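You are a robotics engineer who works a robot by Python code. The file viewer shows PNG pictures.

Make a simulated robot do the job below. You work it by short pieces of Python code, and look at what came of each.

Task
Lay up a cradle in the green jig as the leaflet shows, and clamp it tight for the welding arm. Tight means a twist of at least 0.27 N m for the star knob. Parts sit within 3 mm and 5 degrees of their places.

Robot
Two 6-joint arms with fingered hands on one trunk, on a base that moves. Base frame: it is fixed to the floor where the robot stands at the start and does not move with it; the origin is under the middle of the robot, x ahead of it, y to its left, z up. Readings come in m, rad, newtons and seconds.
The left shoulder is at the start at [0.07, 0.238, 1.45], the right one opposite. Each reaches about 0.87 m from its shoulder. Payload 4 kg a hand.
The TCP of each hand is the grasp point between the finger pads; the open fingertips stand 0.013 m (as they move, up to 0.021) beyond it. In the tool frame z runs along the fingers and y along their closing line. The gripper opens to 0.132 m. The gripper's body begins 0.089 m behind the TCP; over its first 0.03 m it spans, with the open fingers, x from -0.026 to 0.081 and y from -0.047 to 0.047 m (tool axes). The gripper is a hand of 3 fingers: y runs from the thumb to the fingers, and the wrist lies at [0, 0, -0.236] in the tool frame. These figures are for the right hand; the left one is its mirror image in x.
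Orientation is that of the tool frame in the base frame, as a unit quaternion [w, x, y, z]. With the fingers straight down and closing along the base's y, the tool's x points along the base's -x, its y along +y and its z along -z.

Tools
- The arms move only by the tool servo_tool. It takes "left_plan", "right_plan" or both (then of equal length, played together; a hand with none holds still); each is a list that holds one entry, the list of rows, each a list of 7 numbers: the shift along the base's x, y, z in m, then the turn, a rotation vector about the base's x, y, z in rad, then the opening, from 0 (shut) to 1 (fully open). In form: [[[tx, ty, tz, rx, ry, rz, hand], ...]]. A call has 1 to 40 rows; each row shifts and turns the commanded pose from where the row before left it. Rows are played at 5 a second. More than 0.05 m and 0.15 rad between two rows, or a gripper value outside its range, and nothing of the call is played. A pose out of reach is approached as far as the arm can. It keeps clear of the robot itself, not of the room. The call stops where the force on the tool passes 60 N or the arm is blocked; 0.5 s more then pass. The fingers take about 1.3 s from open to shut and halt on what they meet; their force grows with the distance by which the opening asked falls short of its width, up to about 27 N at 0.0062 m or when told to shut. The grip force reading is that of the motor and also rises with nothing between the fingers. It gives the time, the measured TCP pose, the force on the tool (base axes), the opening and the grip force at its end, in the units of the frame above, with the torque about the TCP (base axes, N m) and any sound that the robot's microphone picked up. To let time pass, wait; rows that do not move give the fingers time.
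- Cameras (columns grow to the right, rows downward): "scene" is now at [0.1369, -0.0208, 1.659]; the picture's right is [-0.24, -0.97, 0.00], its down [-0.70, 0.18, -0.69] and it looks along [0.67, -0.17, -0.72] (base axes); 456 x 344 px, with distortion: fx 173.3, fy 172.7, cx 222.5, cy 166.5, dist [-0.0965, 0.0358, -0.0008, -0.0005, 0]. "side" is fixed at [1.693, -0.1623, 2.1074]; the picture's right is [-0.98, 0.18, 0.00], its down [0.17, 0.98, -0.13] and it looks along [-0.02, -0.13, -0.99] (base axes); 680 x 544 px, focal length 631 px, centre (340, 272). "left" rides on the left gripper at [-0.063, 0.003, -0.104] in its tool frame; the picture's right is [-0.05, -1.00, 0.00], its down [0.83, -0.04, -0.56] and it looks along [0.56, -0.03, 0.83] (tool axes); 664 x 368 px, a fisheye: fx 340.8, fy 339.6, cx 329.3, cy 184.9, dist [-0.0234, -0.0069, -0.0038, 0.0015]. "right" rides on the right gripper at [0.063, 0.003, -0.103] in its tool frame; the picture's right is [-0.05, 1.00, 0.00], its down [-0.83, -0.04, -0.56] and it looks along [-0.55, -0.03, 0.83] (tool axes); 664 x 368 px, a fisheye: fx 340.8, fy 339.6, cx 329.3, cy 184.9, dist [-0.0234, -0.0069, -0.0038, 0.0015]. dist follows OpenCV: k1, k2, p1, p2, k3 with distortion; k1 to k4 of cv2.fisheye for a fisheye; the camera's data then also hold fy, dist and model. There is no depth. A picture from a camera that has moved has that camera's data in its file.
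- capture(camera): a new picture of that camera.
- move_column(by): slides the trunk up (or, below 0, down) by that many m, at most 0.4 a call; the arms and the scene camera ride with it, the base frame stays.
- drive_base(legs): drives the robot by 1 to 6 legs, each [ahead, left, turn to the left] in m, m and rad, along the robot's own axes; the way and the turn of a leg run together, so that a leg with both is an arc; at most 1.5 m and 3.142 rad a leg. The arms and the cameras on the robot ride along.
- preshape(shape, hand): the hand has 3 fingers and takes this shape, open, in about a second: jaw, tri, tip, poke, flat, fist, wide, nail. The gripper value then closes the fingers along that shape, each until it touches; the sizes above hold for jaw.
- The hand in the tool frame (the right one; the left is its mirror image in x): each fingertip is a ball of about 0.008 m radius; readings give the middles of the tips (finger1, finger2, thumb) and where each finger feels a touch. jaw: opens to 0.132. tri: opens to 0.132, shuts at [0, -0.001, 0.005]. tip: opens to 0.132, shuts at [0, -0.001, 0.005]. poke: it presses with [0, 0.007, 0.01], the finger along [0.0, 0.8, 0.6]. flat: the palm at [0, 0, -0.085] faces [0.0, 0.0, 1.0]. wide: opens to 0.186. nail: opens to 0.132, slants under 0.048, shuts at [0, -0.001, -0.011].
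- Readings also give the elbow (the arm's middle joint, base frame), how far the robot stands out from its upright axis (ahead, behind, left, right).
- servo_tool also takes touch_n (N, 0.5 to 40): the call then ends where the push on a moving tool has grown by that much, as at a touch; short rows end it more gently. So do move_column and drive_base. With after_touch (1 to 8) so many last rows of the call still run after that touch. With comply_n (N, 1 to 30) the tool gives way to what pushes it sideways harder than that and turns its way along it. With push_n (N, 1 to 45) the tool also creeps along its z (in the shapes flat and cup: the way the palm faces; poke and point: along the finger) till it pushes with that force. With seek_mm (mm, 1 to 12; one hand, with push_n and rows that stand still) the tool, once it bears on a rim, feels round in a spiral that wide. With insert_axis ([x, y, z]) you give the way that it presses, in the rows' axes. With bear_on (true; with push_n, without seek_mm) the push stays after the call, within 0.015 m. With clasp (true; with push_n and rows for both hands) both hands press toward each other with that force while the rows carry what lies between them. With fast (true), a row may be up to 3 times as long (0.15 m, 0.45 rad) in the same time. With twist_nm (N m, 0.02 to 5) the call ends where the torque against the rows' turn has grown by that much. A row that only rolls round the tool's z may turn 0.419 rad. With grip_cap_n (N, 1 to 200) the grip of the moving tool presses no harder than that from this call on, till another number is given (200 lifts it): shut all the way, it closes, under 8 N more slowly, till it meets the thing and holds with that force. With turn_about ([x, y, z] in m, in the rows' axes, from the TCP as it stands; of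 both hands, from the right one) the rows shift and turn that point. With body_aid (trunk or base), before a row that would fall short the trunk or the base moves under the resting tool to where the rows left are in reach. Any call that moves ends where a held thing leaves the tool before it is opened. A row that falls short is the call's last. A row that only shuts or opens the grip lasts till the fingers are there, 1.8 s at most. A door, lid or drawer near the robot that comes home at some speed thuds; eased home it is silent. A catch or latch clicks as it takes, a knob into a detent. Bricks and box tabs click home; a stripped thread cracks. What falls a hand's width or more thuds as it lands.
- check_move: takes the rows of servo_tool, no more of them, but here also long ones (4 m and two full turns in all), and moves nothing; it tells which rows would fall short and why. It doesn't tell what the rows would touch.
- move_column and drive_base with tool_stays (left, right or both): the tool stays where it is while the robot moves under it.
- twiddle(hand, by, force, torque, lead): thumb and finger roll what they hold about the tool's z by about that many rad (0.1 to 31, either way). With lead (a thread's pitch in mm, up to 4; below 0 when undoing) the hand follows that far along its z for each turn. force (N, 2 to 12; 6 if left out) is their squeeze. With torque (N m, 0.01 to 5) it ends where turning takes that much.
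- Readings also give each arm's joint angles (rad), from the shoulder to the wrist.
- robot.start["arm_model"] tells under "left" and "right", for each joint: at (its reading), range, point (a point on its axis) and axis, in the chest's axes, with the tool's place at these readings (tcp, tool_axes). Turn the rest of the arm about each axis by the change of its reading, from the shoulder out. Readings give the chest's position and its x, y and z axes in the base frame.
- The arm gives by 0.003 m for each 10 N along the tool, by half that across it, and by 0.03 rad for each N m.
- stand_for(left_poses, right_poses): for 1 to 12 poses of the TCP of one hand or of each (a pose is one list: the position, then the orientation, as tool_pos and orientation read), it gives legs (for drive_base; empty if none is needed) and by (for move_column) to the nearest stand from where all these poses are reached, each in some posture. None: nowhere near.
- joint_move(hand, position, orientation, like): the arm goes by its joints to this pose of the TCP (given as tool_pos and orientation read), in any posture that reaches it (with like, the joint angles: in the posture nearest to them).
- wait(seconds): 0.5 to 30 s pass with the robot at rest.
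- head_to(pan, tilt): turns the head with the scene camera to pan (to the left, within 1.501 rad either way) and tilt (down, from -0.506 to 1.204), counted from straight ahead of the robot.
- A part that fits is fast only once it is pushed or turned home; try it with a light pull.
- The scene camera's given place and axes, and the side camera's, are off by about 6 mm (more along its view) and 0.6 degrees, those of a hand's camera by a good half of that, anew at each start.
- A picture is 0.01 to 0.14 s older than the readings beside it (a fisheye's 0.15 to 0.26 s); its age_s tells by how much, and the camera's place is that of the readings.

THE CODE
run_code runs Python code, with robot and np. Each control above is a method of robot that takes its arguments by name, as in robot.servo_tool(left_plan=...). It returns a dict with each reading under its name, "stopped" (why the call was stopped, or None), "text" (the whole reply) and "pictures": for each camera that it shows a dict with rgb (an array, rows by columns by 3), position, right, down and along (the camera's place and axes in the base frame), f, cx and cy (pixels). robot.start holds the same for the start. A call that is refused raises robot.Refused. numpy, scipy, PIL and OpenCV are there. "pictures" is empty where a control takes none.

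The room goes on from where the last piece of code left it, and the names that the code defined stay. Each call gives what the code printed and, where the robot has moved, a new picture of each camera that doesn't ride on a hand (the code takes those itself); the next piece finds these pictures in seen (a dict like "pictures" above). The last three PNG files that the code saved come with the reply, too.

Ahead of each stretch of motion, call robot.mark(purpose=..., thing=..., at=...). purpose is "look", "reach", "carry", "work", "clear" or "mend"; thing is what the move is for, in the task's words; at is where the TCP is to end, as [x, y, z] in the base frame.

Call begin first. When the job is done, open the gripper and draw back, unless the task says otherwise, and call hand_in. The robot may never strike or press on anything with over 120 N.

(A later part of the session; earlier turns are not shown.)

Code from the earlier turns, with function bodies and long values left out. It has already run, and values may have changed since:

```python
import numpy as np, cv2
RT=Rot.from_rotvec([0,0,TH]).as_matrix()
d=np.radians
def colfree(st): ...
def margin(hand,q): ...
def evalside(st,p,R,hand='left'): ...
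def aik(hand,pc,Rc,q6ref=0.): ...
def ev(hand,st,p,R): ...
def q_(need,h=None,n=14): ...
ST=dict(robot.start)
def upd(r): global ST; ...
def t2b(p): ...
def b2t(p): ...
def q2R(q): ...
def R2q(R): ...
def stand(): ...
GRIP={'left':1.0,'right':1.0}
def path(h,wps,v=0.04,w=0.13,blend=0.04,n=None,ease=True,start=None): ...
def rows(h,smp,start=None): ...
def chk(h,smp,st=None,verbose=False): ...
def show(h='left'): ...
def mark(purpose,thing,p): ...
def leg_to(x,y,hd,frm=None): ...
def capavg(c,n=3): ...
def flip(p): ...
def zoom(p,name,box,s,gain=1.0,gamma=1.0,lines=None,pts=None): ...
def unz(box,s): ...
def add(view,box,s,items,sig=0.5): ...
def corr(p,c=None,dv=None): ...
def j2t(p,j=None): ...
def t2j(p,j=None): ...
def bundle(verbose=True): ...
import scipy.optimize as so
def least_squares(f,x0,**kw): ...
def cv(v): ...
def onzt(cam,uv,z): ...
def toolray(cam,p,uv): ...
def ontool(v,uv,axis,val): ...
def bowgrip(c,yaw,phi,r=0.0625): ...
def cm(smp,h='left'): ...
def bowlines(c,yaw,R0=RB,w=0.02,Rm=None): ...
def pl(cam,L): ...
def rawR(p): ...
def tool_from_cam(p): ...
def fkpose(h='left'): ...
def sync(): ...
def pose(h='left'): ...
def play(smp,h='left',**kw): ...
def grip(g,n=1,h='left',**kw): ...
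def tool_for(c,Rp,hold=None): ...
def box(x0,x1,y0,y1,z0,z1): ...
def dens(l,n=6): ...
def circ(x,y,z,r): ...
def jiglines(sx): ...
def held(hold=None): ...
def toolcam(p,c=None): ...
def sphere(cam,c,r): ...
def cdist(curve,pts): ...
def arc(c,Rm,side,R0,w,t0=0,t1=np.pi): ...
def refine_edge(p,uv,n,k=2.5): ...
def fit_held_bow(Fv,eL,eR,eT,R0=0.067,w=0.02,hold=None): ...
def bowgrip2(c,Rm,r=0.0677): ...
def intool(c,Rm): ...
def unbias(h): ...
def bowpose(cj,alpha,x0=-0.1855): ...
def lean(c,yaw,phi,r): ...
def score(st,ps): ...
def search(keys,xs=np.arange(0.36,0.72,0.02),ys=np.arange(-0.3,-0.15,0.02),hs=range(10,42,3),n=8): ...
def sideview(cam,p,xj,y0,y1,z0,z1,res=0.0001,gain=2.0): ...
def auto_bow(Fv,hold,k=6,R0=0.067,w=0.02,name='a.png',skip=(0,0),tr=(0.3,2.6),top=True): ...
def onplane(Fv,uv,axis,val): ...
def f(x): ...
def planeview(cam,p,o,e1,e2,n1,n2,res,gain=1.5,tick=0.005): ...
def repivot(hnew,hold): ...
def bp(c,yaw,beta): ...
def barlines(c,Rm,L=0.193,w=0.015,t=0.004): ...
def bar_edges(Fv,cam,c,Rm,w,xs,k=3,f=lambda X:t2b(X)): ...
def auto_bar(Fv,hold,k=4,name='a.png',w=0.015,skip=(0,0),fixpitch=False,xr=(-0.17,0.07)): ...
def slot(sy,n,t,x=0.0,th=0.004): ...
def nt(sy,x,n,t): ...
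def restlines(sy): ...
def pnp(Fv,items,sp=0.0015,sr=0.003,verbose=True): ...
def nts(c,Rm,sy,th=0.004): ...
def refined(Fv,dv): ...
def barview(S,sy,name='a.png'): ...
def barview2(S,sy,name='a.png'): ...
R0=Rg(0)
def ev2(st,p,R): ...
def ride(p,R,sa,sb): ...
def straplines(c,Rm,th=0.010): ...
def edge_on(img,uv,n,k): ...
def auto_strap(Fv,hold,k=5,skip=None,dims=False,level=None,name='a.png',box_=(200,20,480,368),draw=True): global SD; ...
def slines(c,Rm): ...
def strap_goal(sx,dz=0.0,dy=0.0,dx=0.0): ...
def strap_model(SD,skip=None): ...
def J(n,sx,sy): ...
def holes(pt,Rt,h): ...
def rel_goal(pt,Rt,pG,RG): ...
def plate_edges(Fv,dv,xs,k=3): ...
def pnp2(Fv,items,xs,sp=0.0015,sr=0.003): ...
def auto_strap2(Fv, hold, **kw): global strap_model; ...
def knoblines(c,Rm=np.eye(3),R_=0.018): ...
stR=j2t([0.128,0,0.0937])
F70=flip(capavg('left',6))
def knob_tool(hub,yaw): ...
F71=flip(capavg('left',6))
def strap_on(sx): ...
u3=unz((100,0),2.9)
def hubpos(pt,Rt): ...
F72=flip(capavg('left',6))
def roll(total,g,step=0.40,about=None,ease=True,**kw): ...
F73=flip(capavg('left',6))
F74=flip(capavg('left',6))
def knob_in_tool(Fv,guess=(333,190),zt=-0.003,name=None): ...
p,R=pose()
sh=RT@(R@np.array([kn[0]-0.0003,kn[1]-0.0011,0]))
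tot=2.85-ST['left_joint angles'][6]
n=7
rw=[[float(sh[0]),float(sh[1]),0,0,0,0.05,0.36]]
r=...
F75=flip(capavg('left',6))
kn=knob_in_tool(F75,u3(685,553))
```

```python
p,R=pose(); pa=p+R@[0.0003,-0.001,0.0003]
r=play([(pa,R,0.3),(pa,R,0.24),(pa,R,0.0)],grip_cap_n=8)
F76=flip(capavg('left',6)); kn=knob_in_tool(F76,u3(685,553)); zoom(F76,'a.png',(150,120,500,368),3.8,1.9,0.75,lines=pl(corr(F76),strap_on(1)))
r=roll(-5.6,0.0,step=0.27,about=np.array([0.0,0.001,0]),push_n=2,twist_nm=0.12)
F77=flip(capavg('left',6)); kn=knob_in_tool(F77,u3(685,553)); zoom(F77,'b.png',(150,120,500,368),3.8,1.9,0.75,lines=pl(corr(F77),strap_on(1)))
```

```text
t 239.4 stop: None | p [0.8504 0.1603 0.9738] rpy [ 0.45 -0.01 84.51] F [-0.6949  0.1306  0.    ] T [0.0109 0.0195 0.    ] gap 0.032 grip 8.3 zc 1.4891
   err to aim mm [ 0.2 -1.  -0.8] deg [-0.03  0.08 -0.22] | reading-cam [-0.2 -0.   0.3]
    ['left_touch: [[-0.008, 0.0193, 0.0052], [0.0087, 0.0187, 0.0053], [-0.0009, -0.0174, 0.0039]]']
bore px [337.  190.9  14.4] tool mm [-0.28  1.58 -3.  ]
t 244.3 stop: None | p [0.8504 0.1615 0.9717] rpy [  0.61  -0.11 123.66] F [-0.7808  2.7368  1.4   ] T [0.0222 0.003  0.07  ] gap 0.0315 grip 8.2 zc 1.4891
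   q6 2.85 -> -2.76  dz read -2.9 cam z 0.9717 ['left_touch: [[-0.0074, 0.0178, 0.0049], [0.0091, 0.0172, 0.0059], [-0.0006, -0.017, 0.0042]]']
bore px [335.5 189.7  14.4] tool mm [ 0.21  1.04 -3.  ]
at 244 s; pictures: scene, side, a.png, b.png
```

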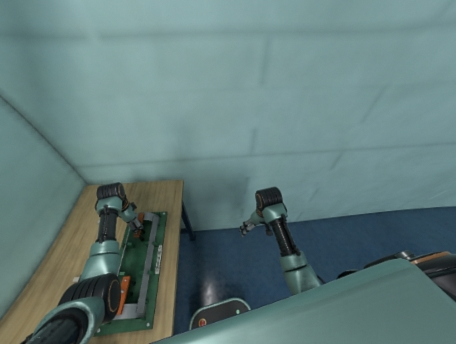

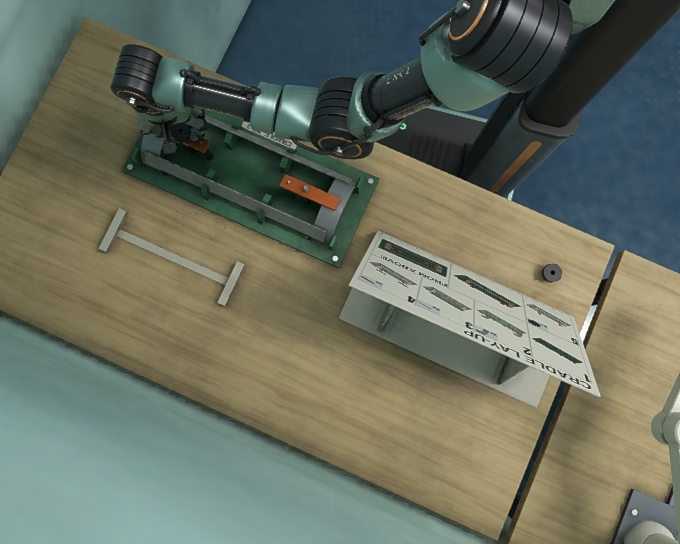

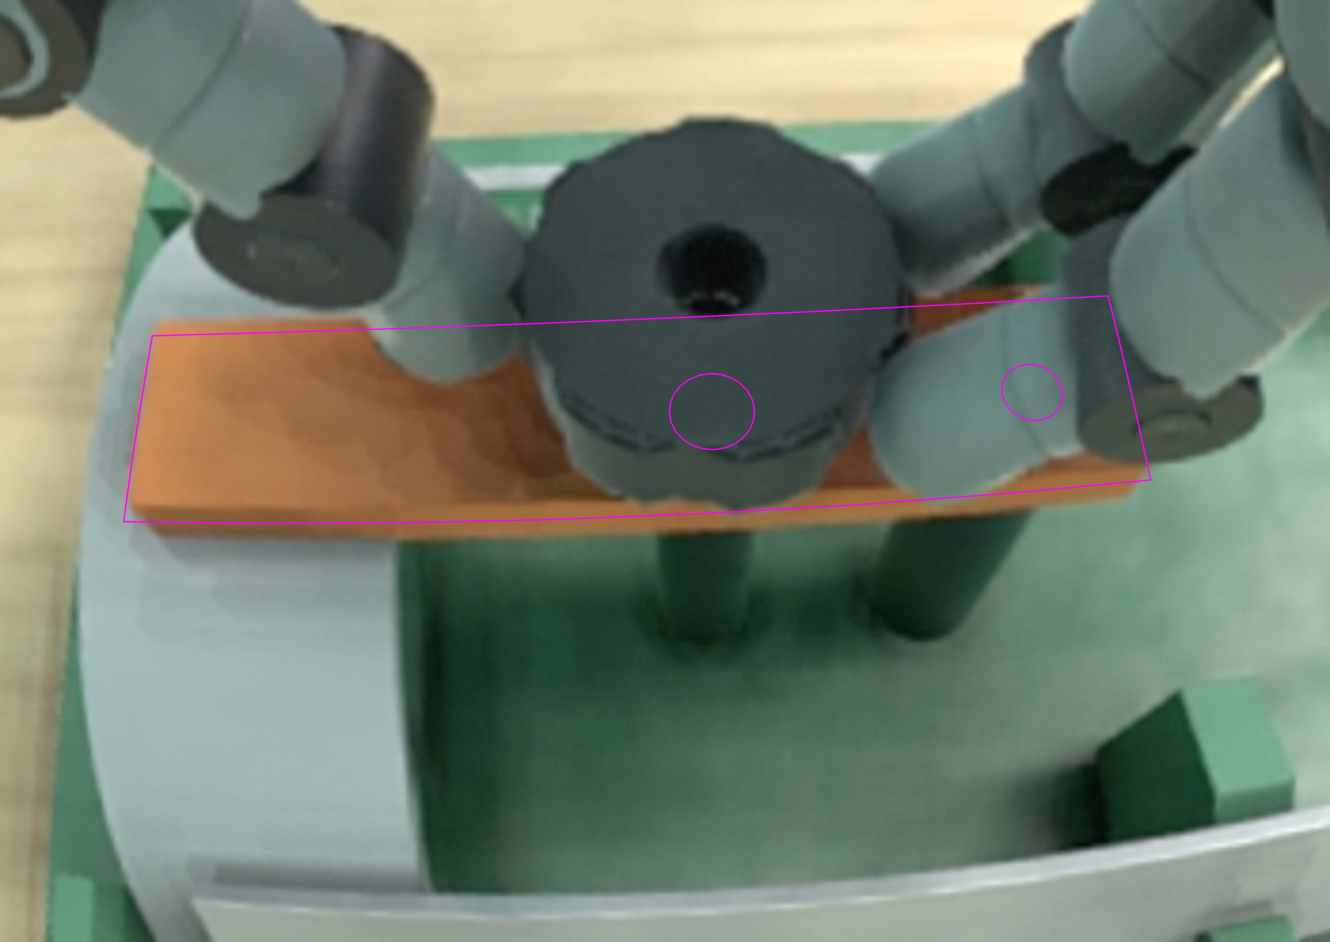

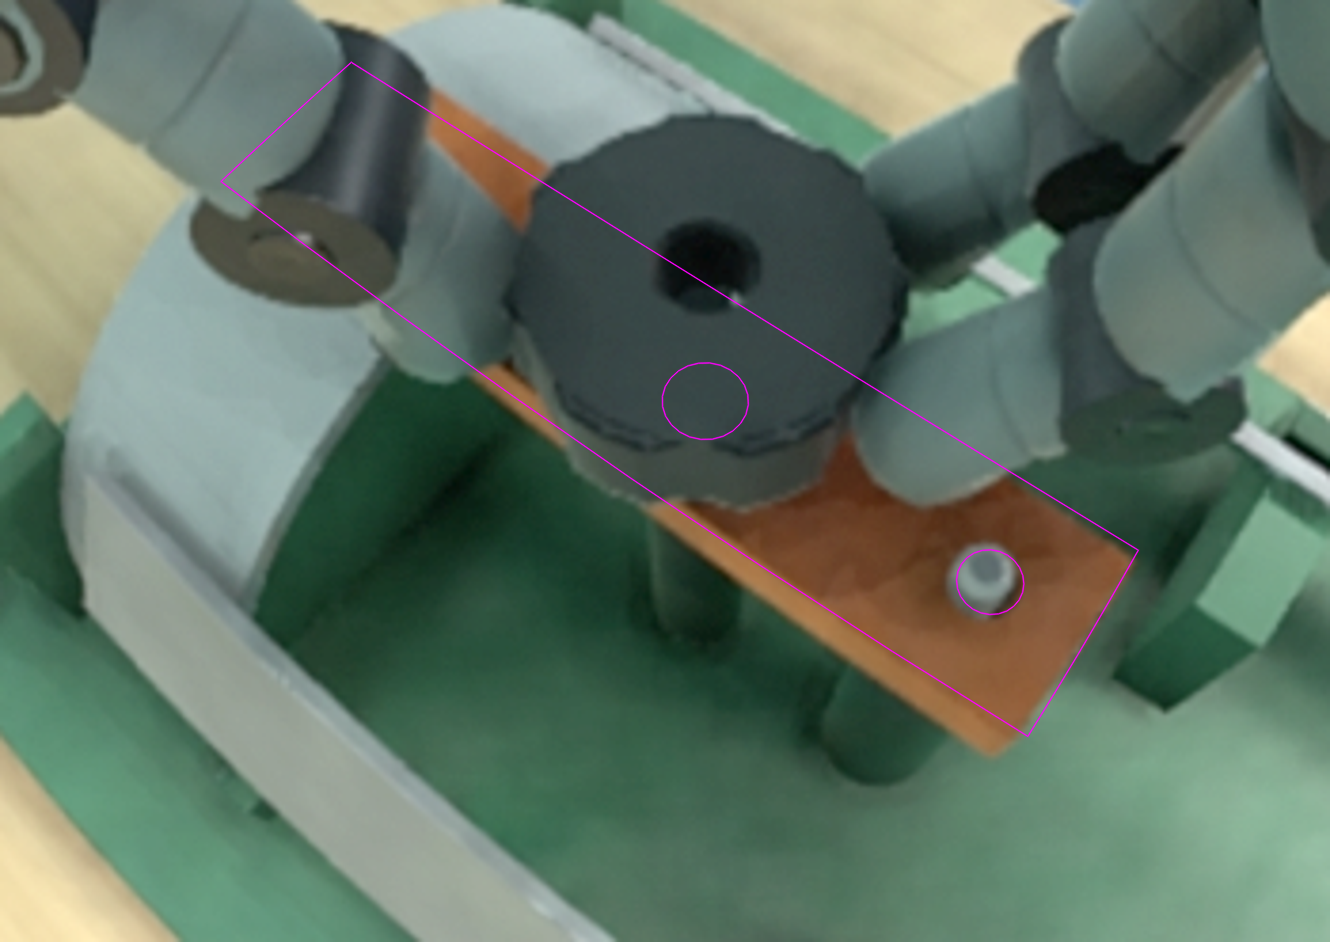

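```python
def rewind(a,g=0.36,shift=(0,0,0),about=(0.0,0.001,0)):
    p,R=pose(); n=int(np.ceil(a/0.4)); w_=np.r_[0.4,np.ones(n-1),0.6]; w_=w_/w_.sum()*a; sh=RT@np.array(shift,float)
    rw=[[*[float(v) for v in sh],0,0,0,g-0.05]]+[[0,0,0,0,0,float(x),g] for x in w_]
    r=upd(robot.servo_tool(left_plan=[rw],turn_about=[float(v) for v in RT@(R@np.array(about))])); GRIP['left']=g; sync(); show(); print('   q6',ST['left_joint angles'][6]); return r
r=rewind(3.8,shift=(0,0.0004,0.0004))
F78=flip(capavg('left',4)); kn=knob_in_tool(F78,u3(685,553))
p,R=pose(); pa=p+R@[np.clip(kn[0],-0.001,0.001)*0.5,(kn[1]-0.0012)*0.7,0]
r=play([(pa,R,0.3),(pa,R,0.24),(pa,R,0.0)],grip_cap_n=8)
F79=flip(capavg('left',6)); kn=knob_in_tool(F79,u3(685,553)); zoom(F79,'a.png',(150,120,500,368),3.8,1.9,0.75)
r=roll(-3.7,0.0,step=0.2,about=np.array([0.0,0.001,0]),push_n=2,twist_nm=0.12)
F80=flip(capavg('left',6)); kn=knob_in_tool(F80,u3(685,553)); zoom(F80,'b.png',(150,120,500,368),3.8,1.9,0.75)
```

```text
t 247.7 stop: None | p [0.8483 0.1609 0.9724] rpy [  0.37  -0.04 -18.23] F [ 0.7514 -0.2131  0.    ] T [0. 0. 0.] gap 0.0477 grip 0.0 zc 1.4891
   q6 1.051
bore px [334.9 188.   14.5] tool mm [ 0.89  0.8  -3.  ]
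t 249.5 stop: None | p [0.8495 0.16   0.9719] rpy [  0.48  -0.03 -18.73] F [-0.4389 -0.4212  0.3   ] T [-0.0087  0.0304 -0.02  ] gap 0.0337 grip 7.8 zc 1.4891
   err to aim mm [ 1.7 -0.8 -0.5] deg [ 0.11 -0.02 -0.51] | reading-cam [-0.6  0.4 -1.6]
    ['left_touch: [[-0.0092, 0.0174, 0.0054], [0.0101, 0.0177, 0.0035], [0.0001, -0.0174, 0.0044]]']
bore px [  103356.1 -1077472.8       13.8] tool mm [-213.98   -6.51   -3.  ]
t 253.9 stop: None | p [0.8496 0.1622 0.9706] rpy [  0.74  -0.15 129.13] F [2.859  2.1969 1.    ] T [ 0.0008 -0.0721  0.    ] gap 0.0331 grip 7.7 zc 1.4894
   q6 1.04 -> -2.66  dz read 1.0 cam z 0.9706 ['left_touch: [[-0.008, 0.0184, 0.0049], [0.0098, 0.0167, 0.0038], [-0.0011, -0.0188, 0.0039]]']
bore px [334.5 187.3  14.6] tool mm [ 1.16  0.66 -3.  ]
at 254 s; pictures: scene, side, a.png, b.png
```

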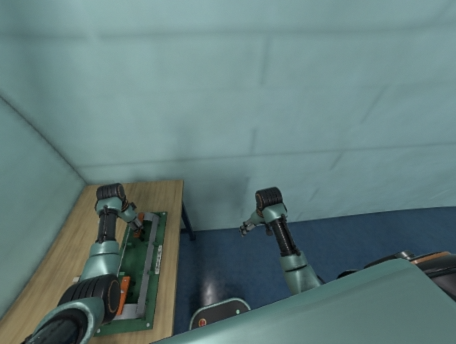

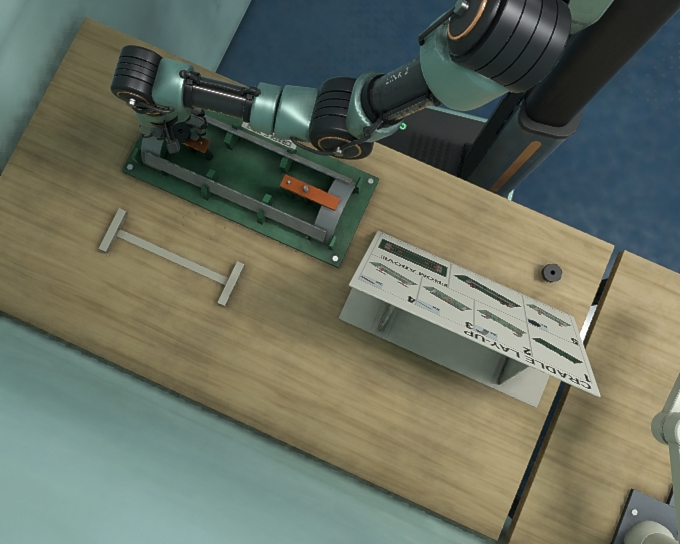

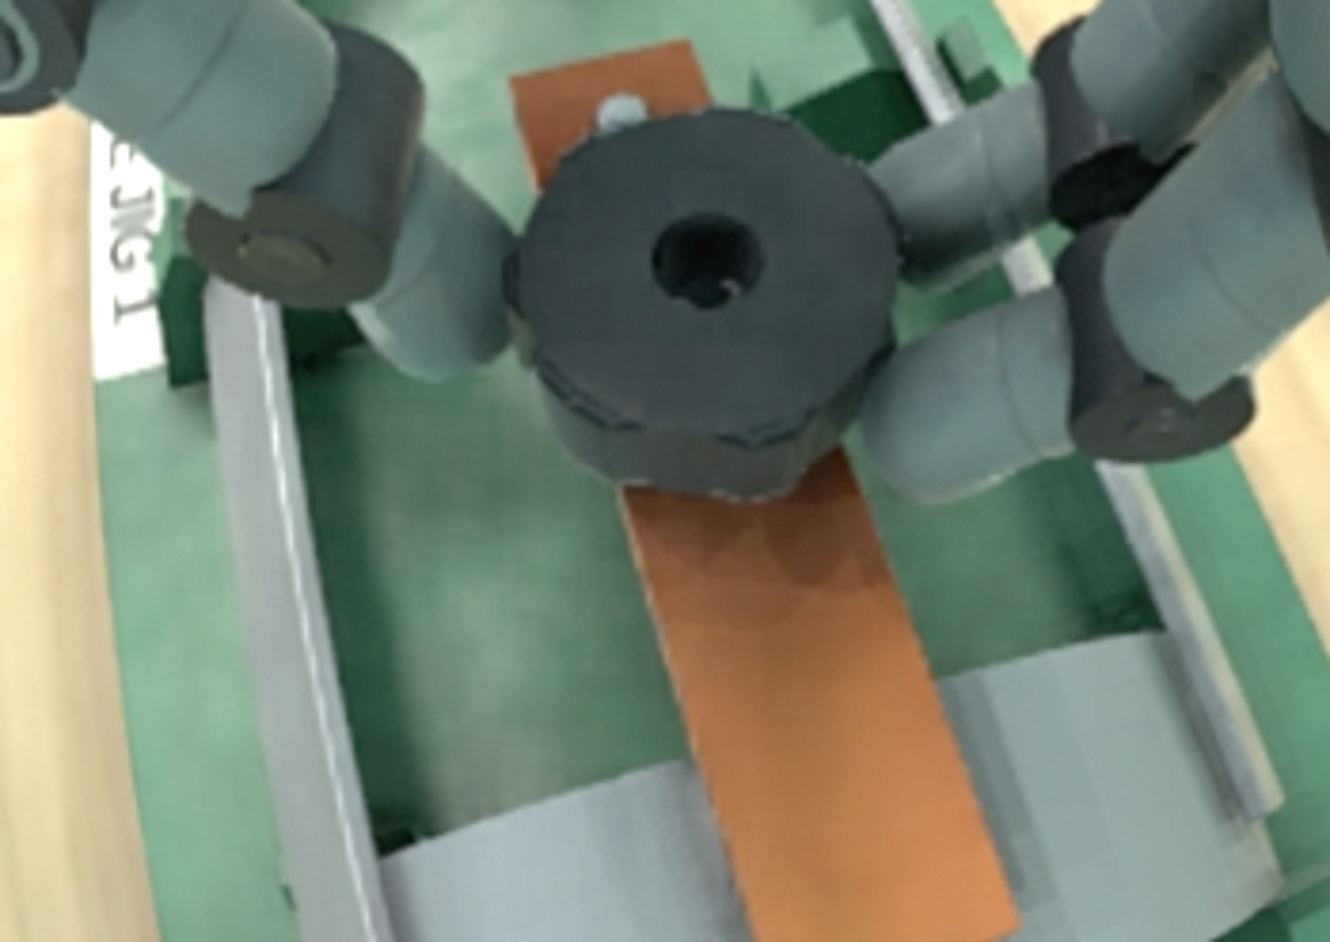

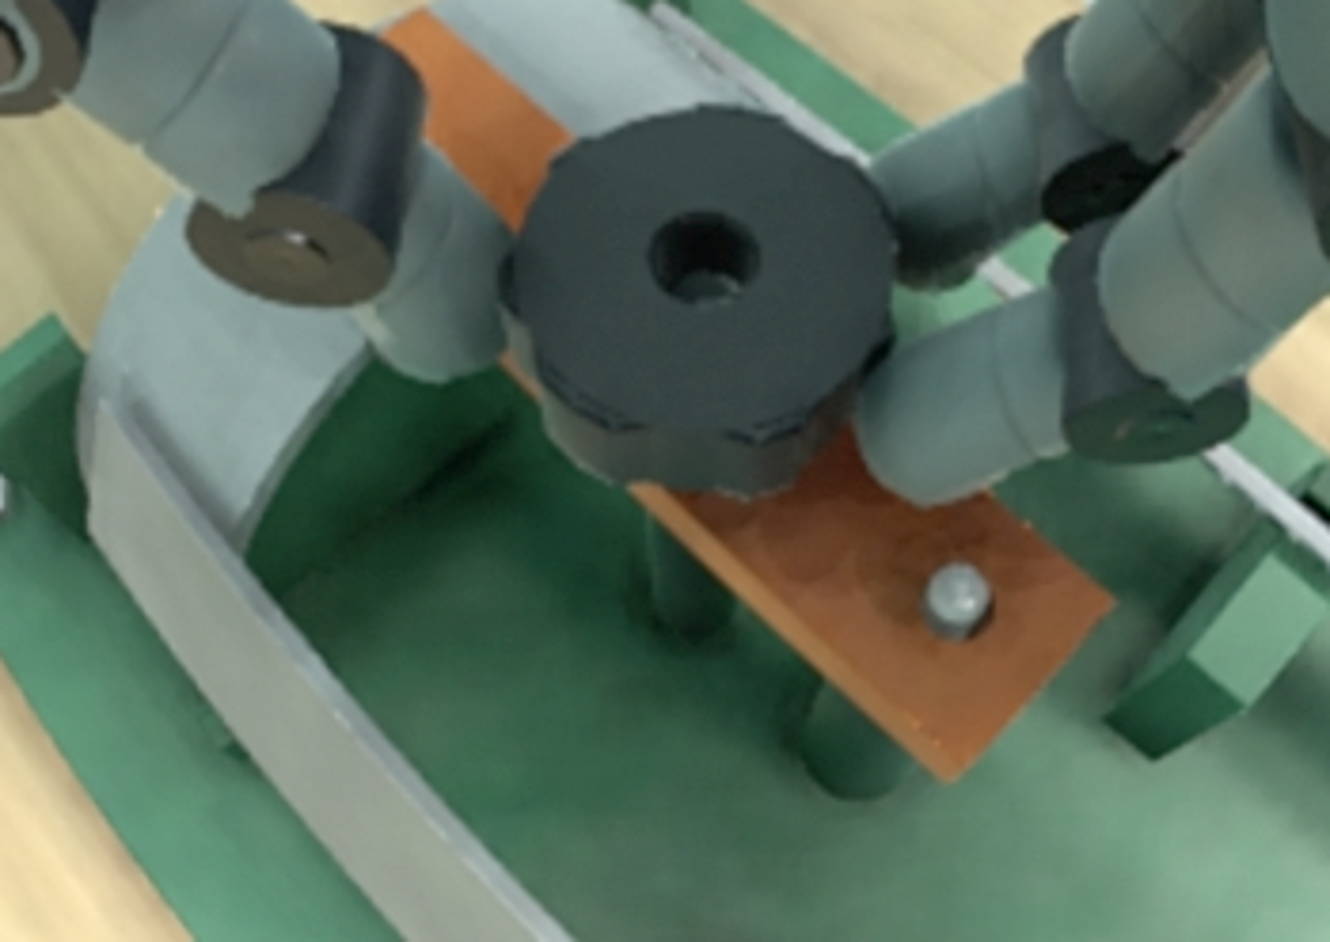

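```python
def knob_in_tool(Fv,guess=(335,189),zt=-0.003):
    g=cv2.GaussianBlur(Fv['rgb'].astype(np.float32).mean(2),(0,0),0.7); c=np.array(guess,float)
    for it_ in range(3):
        E=[]
        for a in np.linspace(0,2*np.pi,24,endpoint=False):
            n_=np.array([np.cos(a),np.sin(a)]); q=c+n_*[14.3,12.1]; e,gr=edge_on(-g,q,n_,5 if it_==0 else 2.5)
            if gr>0.5: E.append(q+e*n_)
        E=np.array(E); s=so.least_squares(lambda x:(np.hypot((E[:,0]-x[0])/x[2],(E[:,1]-x[1])/(x[2]*0.845))-1)*13,[*c,14.3],loss='cauchy',f_scale=0.5,bounds=([c[0]-8,c[1]-8,12],[c[0]+8,c[1]+8,16.5])); c=s.x[:2]
    X=onplane(Fv,c,2,zt); print('bore px',s.x.round(1),'tool mm',(X*1000).round(2)); return X
r=rewind(5.4,shift=(0.0004,0.0003,0.0006))
F81=flip(capavg('left',4)); kn=knob_in_tool(F81)
p,R=pose(); pa=p+R@[np.clip(kn[0],-0.001,0.001)*0.5,np.clip(kn[1]-0.0012,-0.002,0.002)*0.7,0]
r=play([(pa,R,0.3),(pa,R,0.24),(pa,R,0.0)],grip_cap_n=8)
F82=flip(capavg('left',6)); kn=knob_in_tool(F82); zoom(F82,'a.png',(150,120,500,368),3.8,1.9,0.75)
r=roll(-5.4,0.0,step=0.2,about=np.array([0.0,0.001,0]),push_n=2,twist_nm=0.12)
F83=flip(capavg('left',6)); kn=knob_in_tool(F83); zoom(F83,'b.png',(150,120,500,368),3.8,1.9,0.75)
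```

```text
t 258.2 stop: None | p [0.8501 0.1616 0.9708] rpy [ 0.44  0.07 79.04] F [0.326  0.5863 0.6   ] T [-0.0165 -0.0113  0.03  ] gap 0.0472 grip 0.1 zc 1.4885
   q6 2.747
bore px [333.4 188.5  14.4] tool mm [ 0.64  0.27 -3.  ]
t 259.8 stop: None | p [0.8501 0.1623 0.9708] rpy [ 0.4  -0.04 78.72] F [1.2425 0.486  0.2   ] T [-0.0061  0.0443  0.03  ] gap 0.0331 grip 7.9 zc 1.4885
   err to aim mm [-0.6  1.1  0.1] deg [ 0.1  -0.06 -0.32] | reading-cam [ 0.1 -2.7 -0.3]
    ['left_touch: [[-0.009, 0.0179, 0.0045], [0.0077, 0.019, 0.0045], [0.0016, -0.0169, 0.0027]]']
bore px [337.3 188.3  14.7] tool mm [ 0.8   1.62 -3.  ]
t 265.7 stop: stopped in row 27 (left hand): the torque grew by the amount asked; the commanded pose is now the measured one | p [0.8491 0.1626 0.9689] rpy [  0.49  -0.16 148.93] F [-0.9687 -0.1777  0.6   ] T [-0.0226  0.033  -0.04  ] gap 0.0321 grip 7.7 zc 1.4885
   q6 2.74 -> -2.32  dz read -0.5 cam z 0.9689 ['left_touch: [[-0.0089, 0.0178, 0.0057], [0.0082, 0.0191, 0.0046], [0.0006, -0.0171, 0.0037]]', 'stopped in row 27 (left hand): the torque grew by the amount asked; the commanded pose is now the measured one']
bore px [336.4 188.4  14.7] tool mm [ 0.73  1.32 -3.  ]
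at 266 s; pictures: scene, side, a.png, b.png
```

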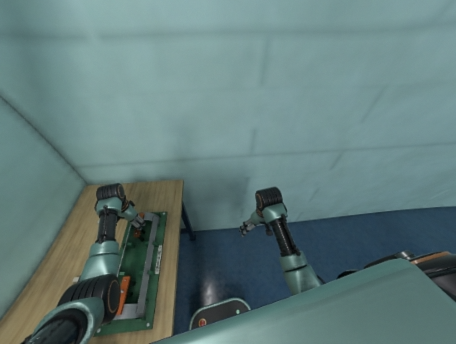

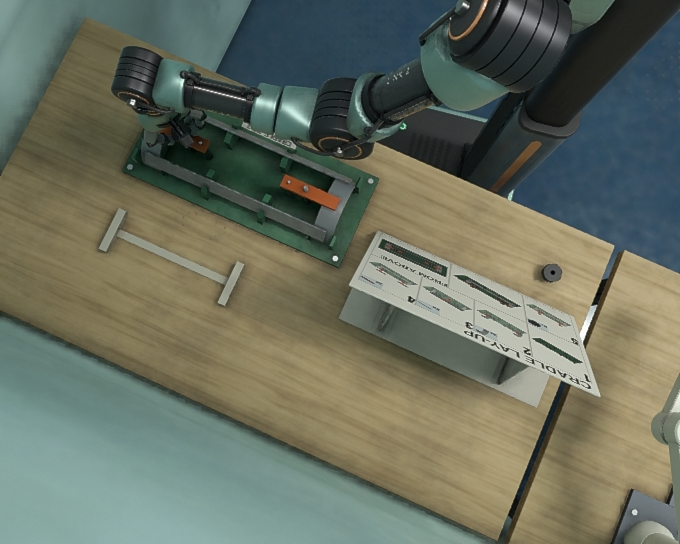

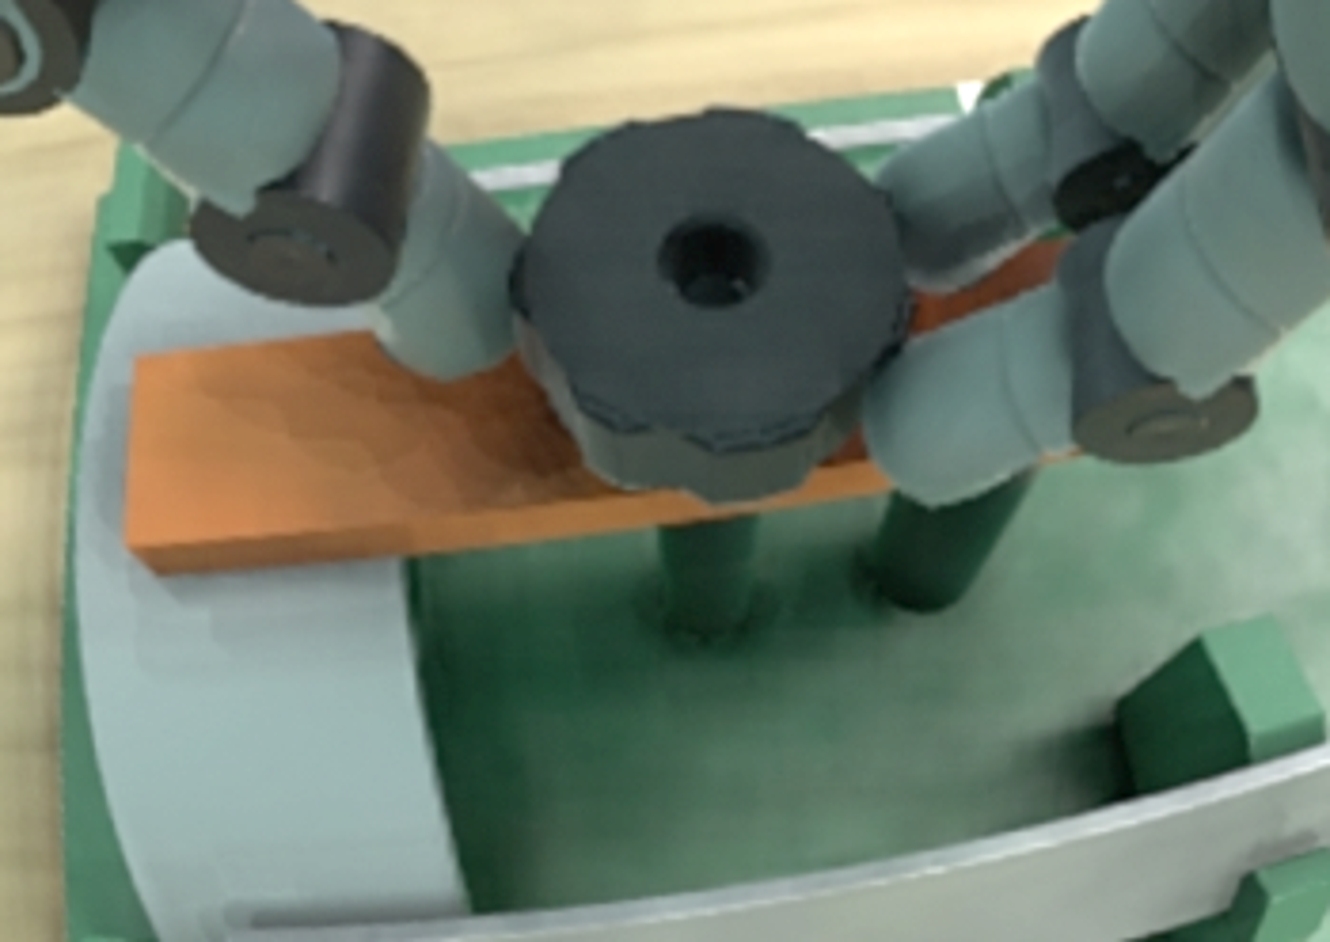

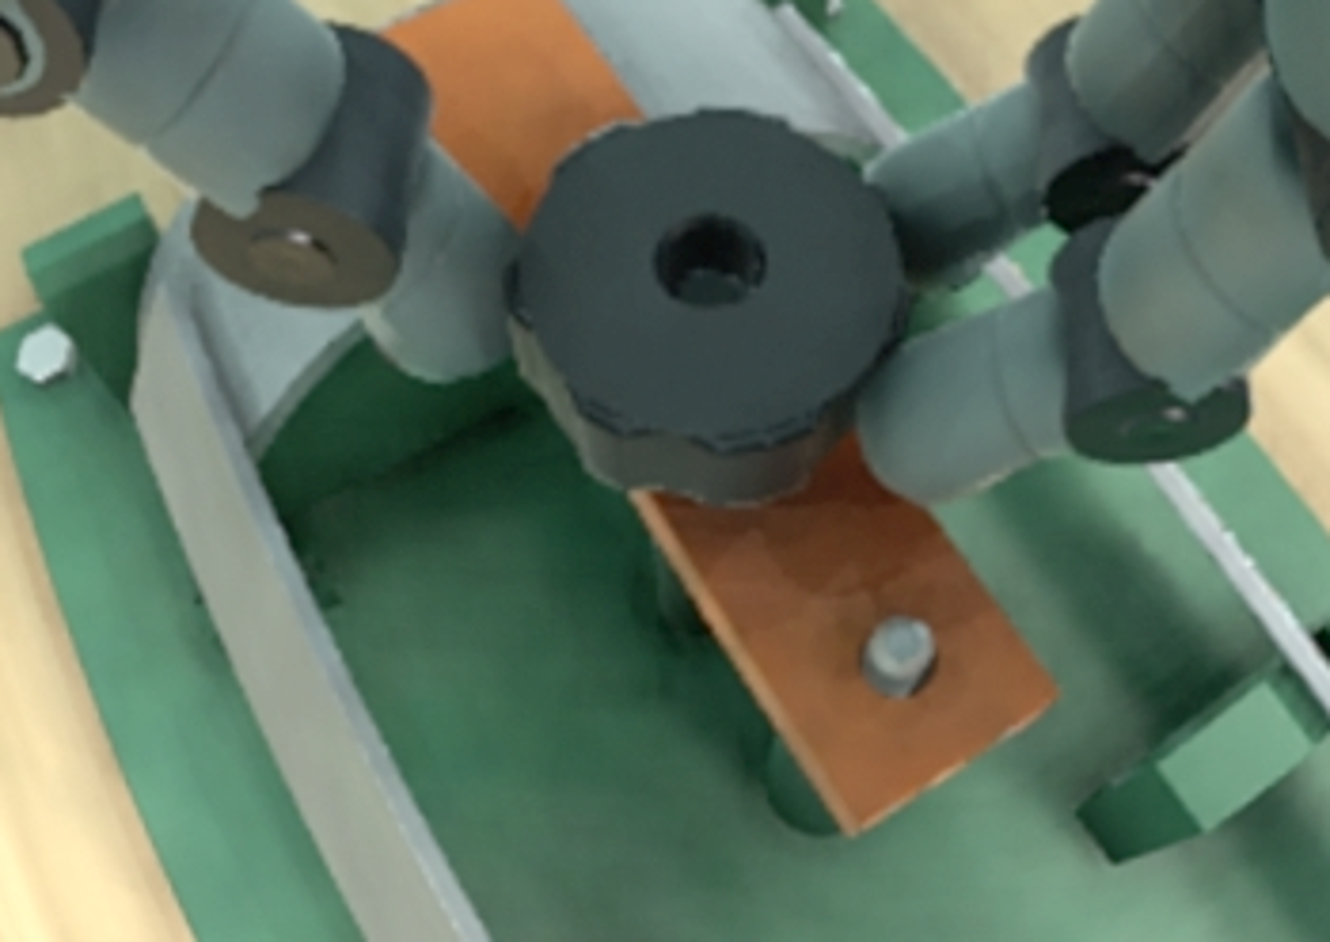

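```python
r=grip(0.0,n=1,grip_cap_n=22)
r=roll(-0.25,0.0,step=0.04,about=np.array([0.0,0.001,0]),ease=False,twist_nm=0.40)
F84=flip(capavg('left',6)); zoom(F84,'b.png',(150,120,500,368),3.8,1.9,0.75)
```

```text
t 266.4 stop: None | p [0.8491 0.1629 0.9686] rpy [  0.5   -0.16 148.97] F [ 1.0597 -0.4869 -0.4   ] T [-0.0643  0.0409  0.07  ] gap 0.0315 grip 22.2 zc 1.4885
   tips [[-0.0117, 0.0225, 0.0051], [0.0128, 0.0234, 0.0051], [-0.0003, -0.0229, 0.0026]]
    ['left_touch: [[-0.0102, 0.0186, 0.0046], [0.0081, 0.0187, 0.0048], [0.0013, -0.0183, 0.003]]']
t 268.6 stop: None | p [0.8511 0.1623 0.9703] rpy [  0.31  -0.33 135.11] F [-0.855   1.9593  0.2   ] T [-0.0222 -0.003   0.27  ] gap 0.0316 grip 22.0 zc 1.4885
   q6 -2.32 -> -2.56  dz read -0.2 cam z 0.9703 ['left_touch: [[-0.0098, 0.0182, 0.0051], [0.0075, 0.0188, 0.0038], [0.0006, -0.0172, 0.0032]]']
at 269 s; pictures: scene, side, b.png
```

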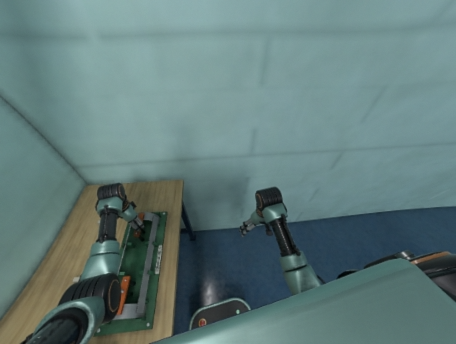

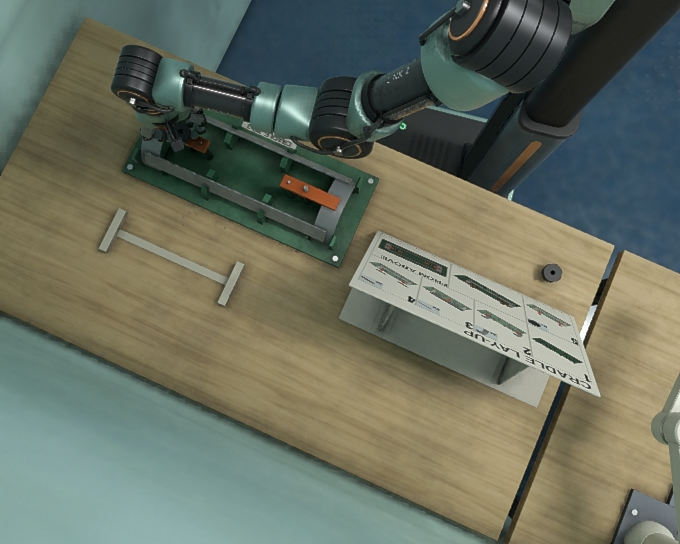

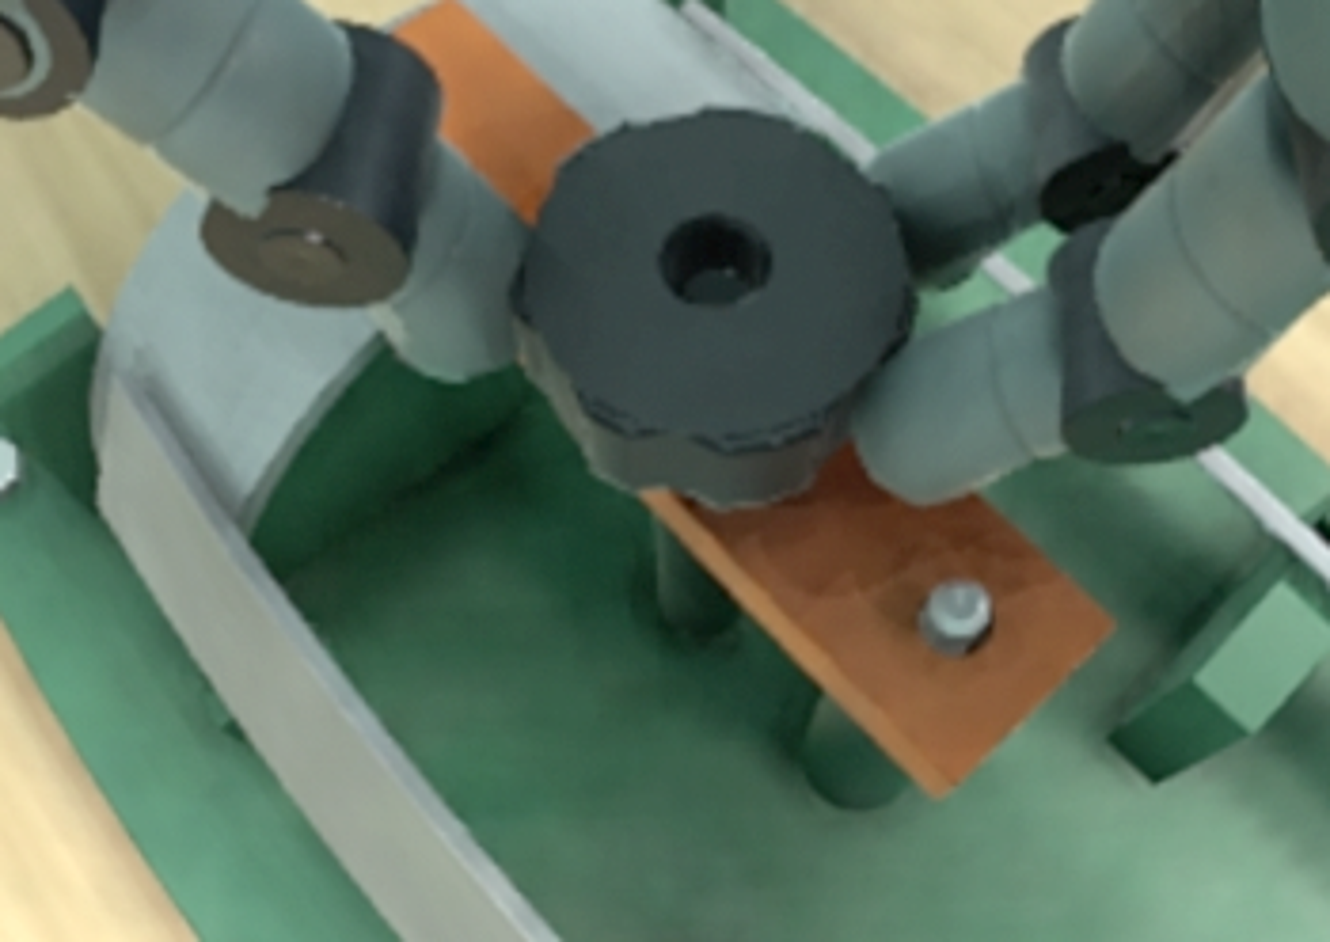

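```python
r=roll(-0.2,0.0,step=0.04,about=np.array([0.0,0.001,0]),ease=False,twist_nm=0.18)
F85=flip(capavg('left',6)); zoom(F85,'b.png',(150,120,500,368),3.8,1.9,0.75)
```

```text
t 269.8 stop: None | p [0.8514 0.1624 0.9694] rpy [  0.49   0.   123.89] F [0.1222 1.416  1.1   ] T [-0.0004  0.0361  0.35  ] gap 0.0315 grip 22.7 zc 1.4885
   q6 -2.56 -> -2.75  dz read 0.0 cam z 0.9694 ['left_touch: [[-0.0098, 0.0175, 0.0051], [0.0081, 0.0192, 0.0039], [0.0007, -0.0178, 0.0028]]']
at 270 s; pictures: scene, side, b.png
```

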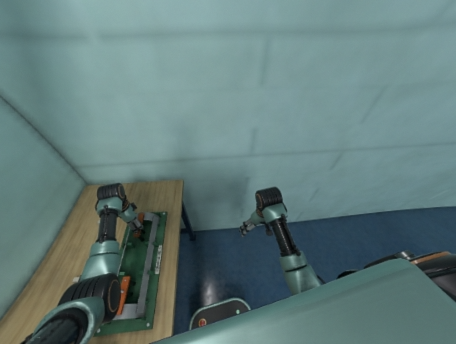

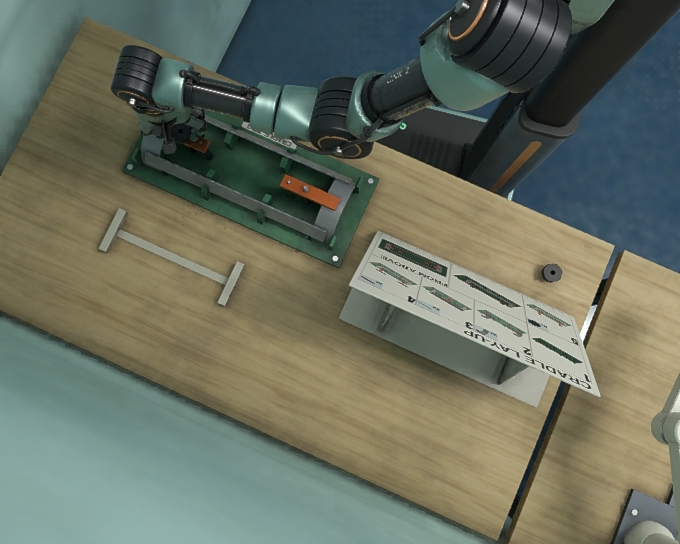

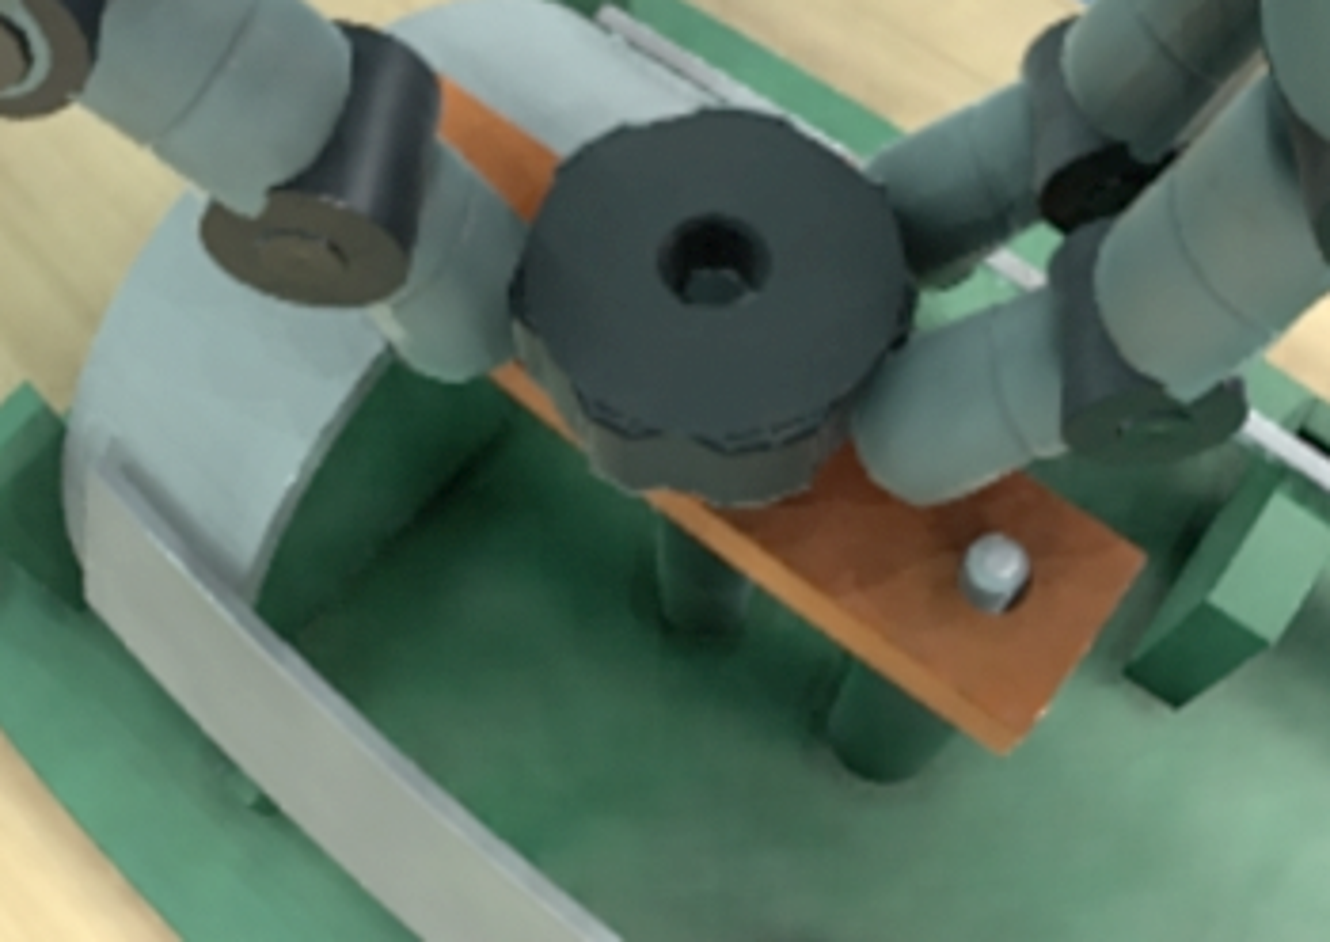

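```python
r=roll(-0.08,0.0,step=0.04,about=np.array([0.0,0.001,0]),ease=False,twist_nm=0.12)
K1=np.array([0.098,0.0949,0.8852])
Q=[([0.098,0.095,0.8825],R0),([0.098,0.095,0.93],R0),([0.25,0.07,0.96],R0),([0.45,0.08,1.0],R0),([0.593,0.16,0.968],R0),([0.593,0.16,1.0],R0)]
res=[]
for x in np.arange(0.0,0.36,0.02):
  for y in np.arange(-0.46,-0.17,0.02):
    for hd in range(4,70,3):
      st=(x,y,d(hd),1.489)
      if not colfree(st): continue
      al=[ev('left',st,*q) for q in Q]
      if any(r is None for r in al): continue
      mg=min(r[0] for r in al); cl=min(r[1] for r in al); q1=min(r[2][1] for r in al)
      res.append((round(min(mg/0.1,cl/0.03,(q1+0.12)/0.08),2),round(x,2),round(y,2),hd,round(mg,2),round(cl,3),round(q1,2)))
res.sort(reverse=True); [print([float(v) for v in o]) for o in res[:25]]
```

```text
t 270.5 stop: None | p [0.8501 0.1617 0.9694] rpy [  0.27   0.23 119.37] F [2.207  1.0243 1.3   ] T [-0.0361 -0.0004  0.31  ] gap 0.0315 grip 22.3 zc 1.4899
   q6 -2.75 -> -2.83  dz read -0.3 cam z 0.9694 ['left_touch: [[-0.0097, 0.0185, 0.0046], [0.0075, 0.019, 0.004], [-0.0002, -0.0174, 0.003]]']
[1.84, 0.32, -0.46, 43.0, 0.18, 0.083, 0.04]
[1.67, 0.34, -0.46, 46.0, 0.18, 0.083, 0.01]
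[1.46, 0.3, -0.44, 43.0, 0.17, 0.083, -0.0]
[1.38, 0.06, -0.28, 16.0, 0.14, 0.083, -0.01]
[1.36, 0.34, -0.44, 46.0, 0.16, 0.083, -0.01]
[1.36, 0.28, -0.44, 40.0, 0.14, 0.083, 0.03]
[1.32, 0.04, -0.26, 13.0, 0.13, 0.083, -0.0]
[1.31, 0.24, -0.42, 37.0, 0.13, 0.083, 0.02]
[1.27, 0.26, -0.42, 40.0, 0.17, 0.083, -0.02]
[1.24, 0.02, -0.26, 7.0, 0.12, 0.083, 0.14]
[1.22, 0.2, -0.38, 34.0, 0.15, 0.083, -0.02]
[1.22, 0.08, -0.3, 19.0, 0.12, 0.083, -0.01]
[1.22, 0.04, -0.26, 10.0, 0.12, 0.083, 0.07]
[1.18, 0.18, -0.38, 31.0, 0.12, 0.083, 0.02]
[1.18, 0.06, -0.26, 13.0, 0.12, 0.083, 0.01]
[1.17, 0.32, -0.46, 46.0, 0.12, 0.083, -0.01]
[1.12, 0.3, -0.42, 43.0, 0.15, 0.083, -0.03]
[1.12, 0.22, -0.4, 37.0, 0.13, 0.083, -0.03]
[1.12, 0.18, -0.36, 31.0, 0.11, 0.083, -0.01]
[1.05, 0.32, -0.44, 46.0, 0.17, 0.083, -0.04]
[1.04, 0.08, -0.28, 16.0, 0.1, 0.083, 0.01]
[1.04, 0.06, -0.28, 13.0, 0.1, 0.083, 0.07]
[1.03, 0.04, -0.28, 10.0, 0.1, 0.083, 0.13]
[1.01, 0.34, -0.42, 46.0, 0.11, 0.083, -0.04]
[0.97, 0.34, -0.46, 49.0, 0.14, 0.083, -0.04]
at 270 s; pictures: scene, side
```

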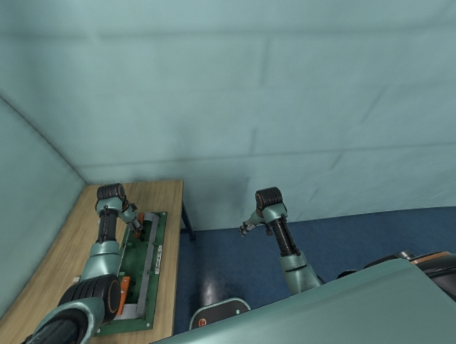

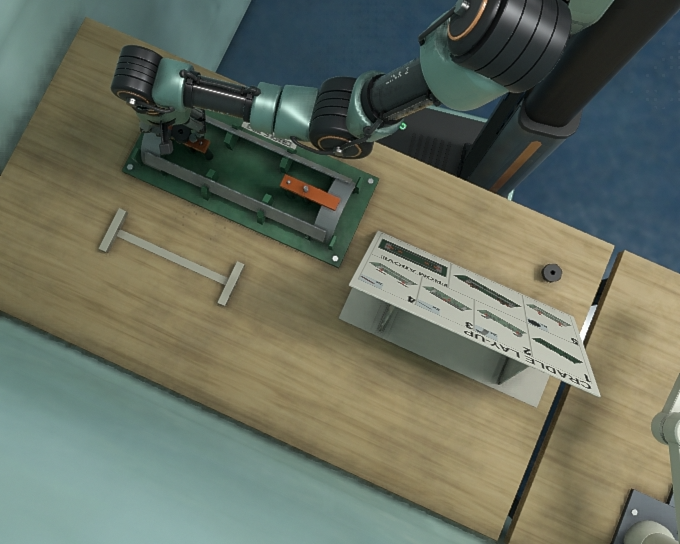

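```python
F86=flip(capavg('left',6)); zoom(F86,'b.png',(150,120,500,368),3.8,1.9,0.75)
print(r['text'][:700])
for i in range(3):
    r=upd(robot.wait(seconds=0.5)); print(ST['t'],ST['left_ft_torque'],ST['left_mean force'],ST['left_joint angles'][6])
```

```text
t: 270.5
left_tool_pos: [1.915, -0.6242, 0.9692]
left_orientation: [0.0, -0.676, 0.737, 0.0]
left_force: [2.4, -0.4, 1.3]
left_ft_torque: [-0.03, 0.02, 0.31]
left_finger_gap: 0.0315
left_grip_force: 22.3
left_shape: tip
left_fingertips: [[-0.0117, 0.0225, 0.0051], [0.0121, 0.0232, 0.004], [-0.0003, -0.0229, 0.0026]]
left_touch: [[-0.0097, 0.0185, 0.0046], [0.0075, 0.019, 0.004], [-0.0002, -0.0174, 0.003]]
left_joint angles: [0.433, 0.091, 0.0, 1.216, 0.086, -1.649, -2.833]
left_elbow: [1.6203, -0.5022, 1.2134]
right_tool_pos: [1.5604, -1.0348, 0.972]
right_orientation: [0.0, 0.212, 0.977, 0.0]
right_force: [1.0, 0.0, -0.3]
right_ft_torque: [0.0, 0.01, 0.01]
right_finger_gap: 0.1317
right_gri
271.0 [0.01, 0.02, 0.33] [2.91, 0.43, 0.16] -2.833
271.5 [-0.02, 0.0, 0.36] [2.46, -0.06, -0.16] -2.833
272.0 [-0.01, 0.04, 0.35] [2.84, 0.33, 0.43] -2.833
at 272 s; pictures: scene, side, b.png
```

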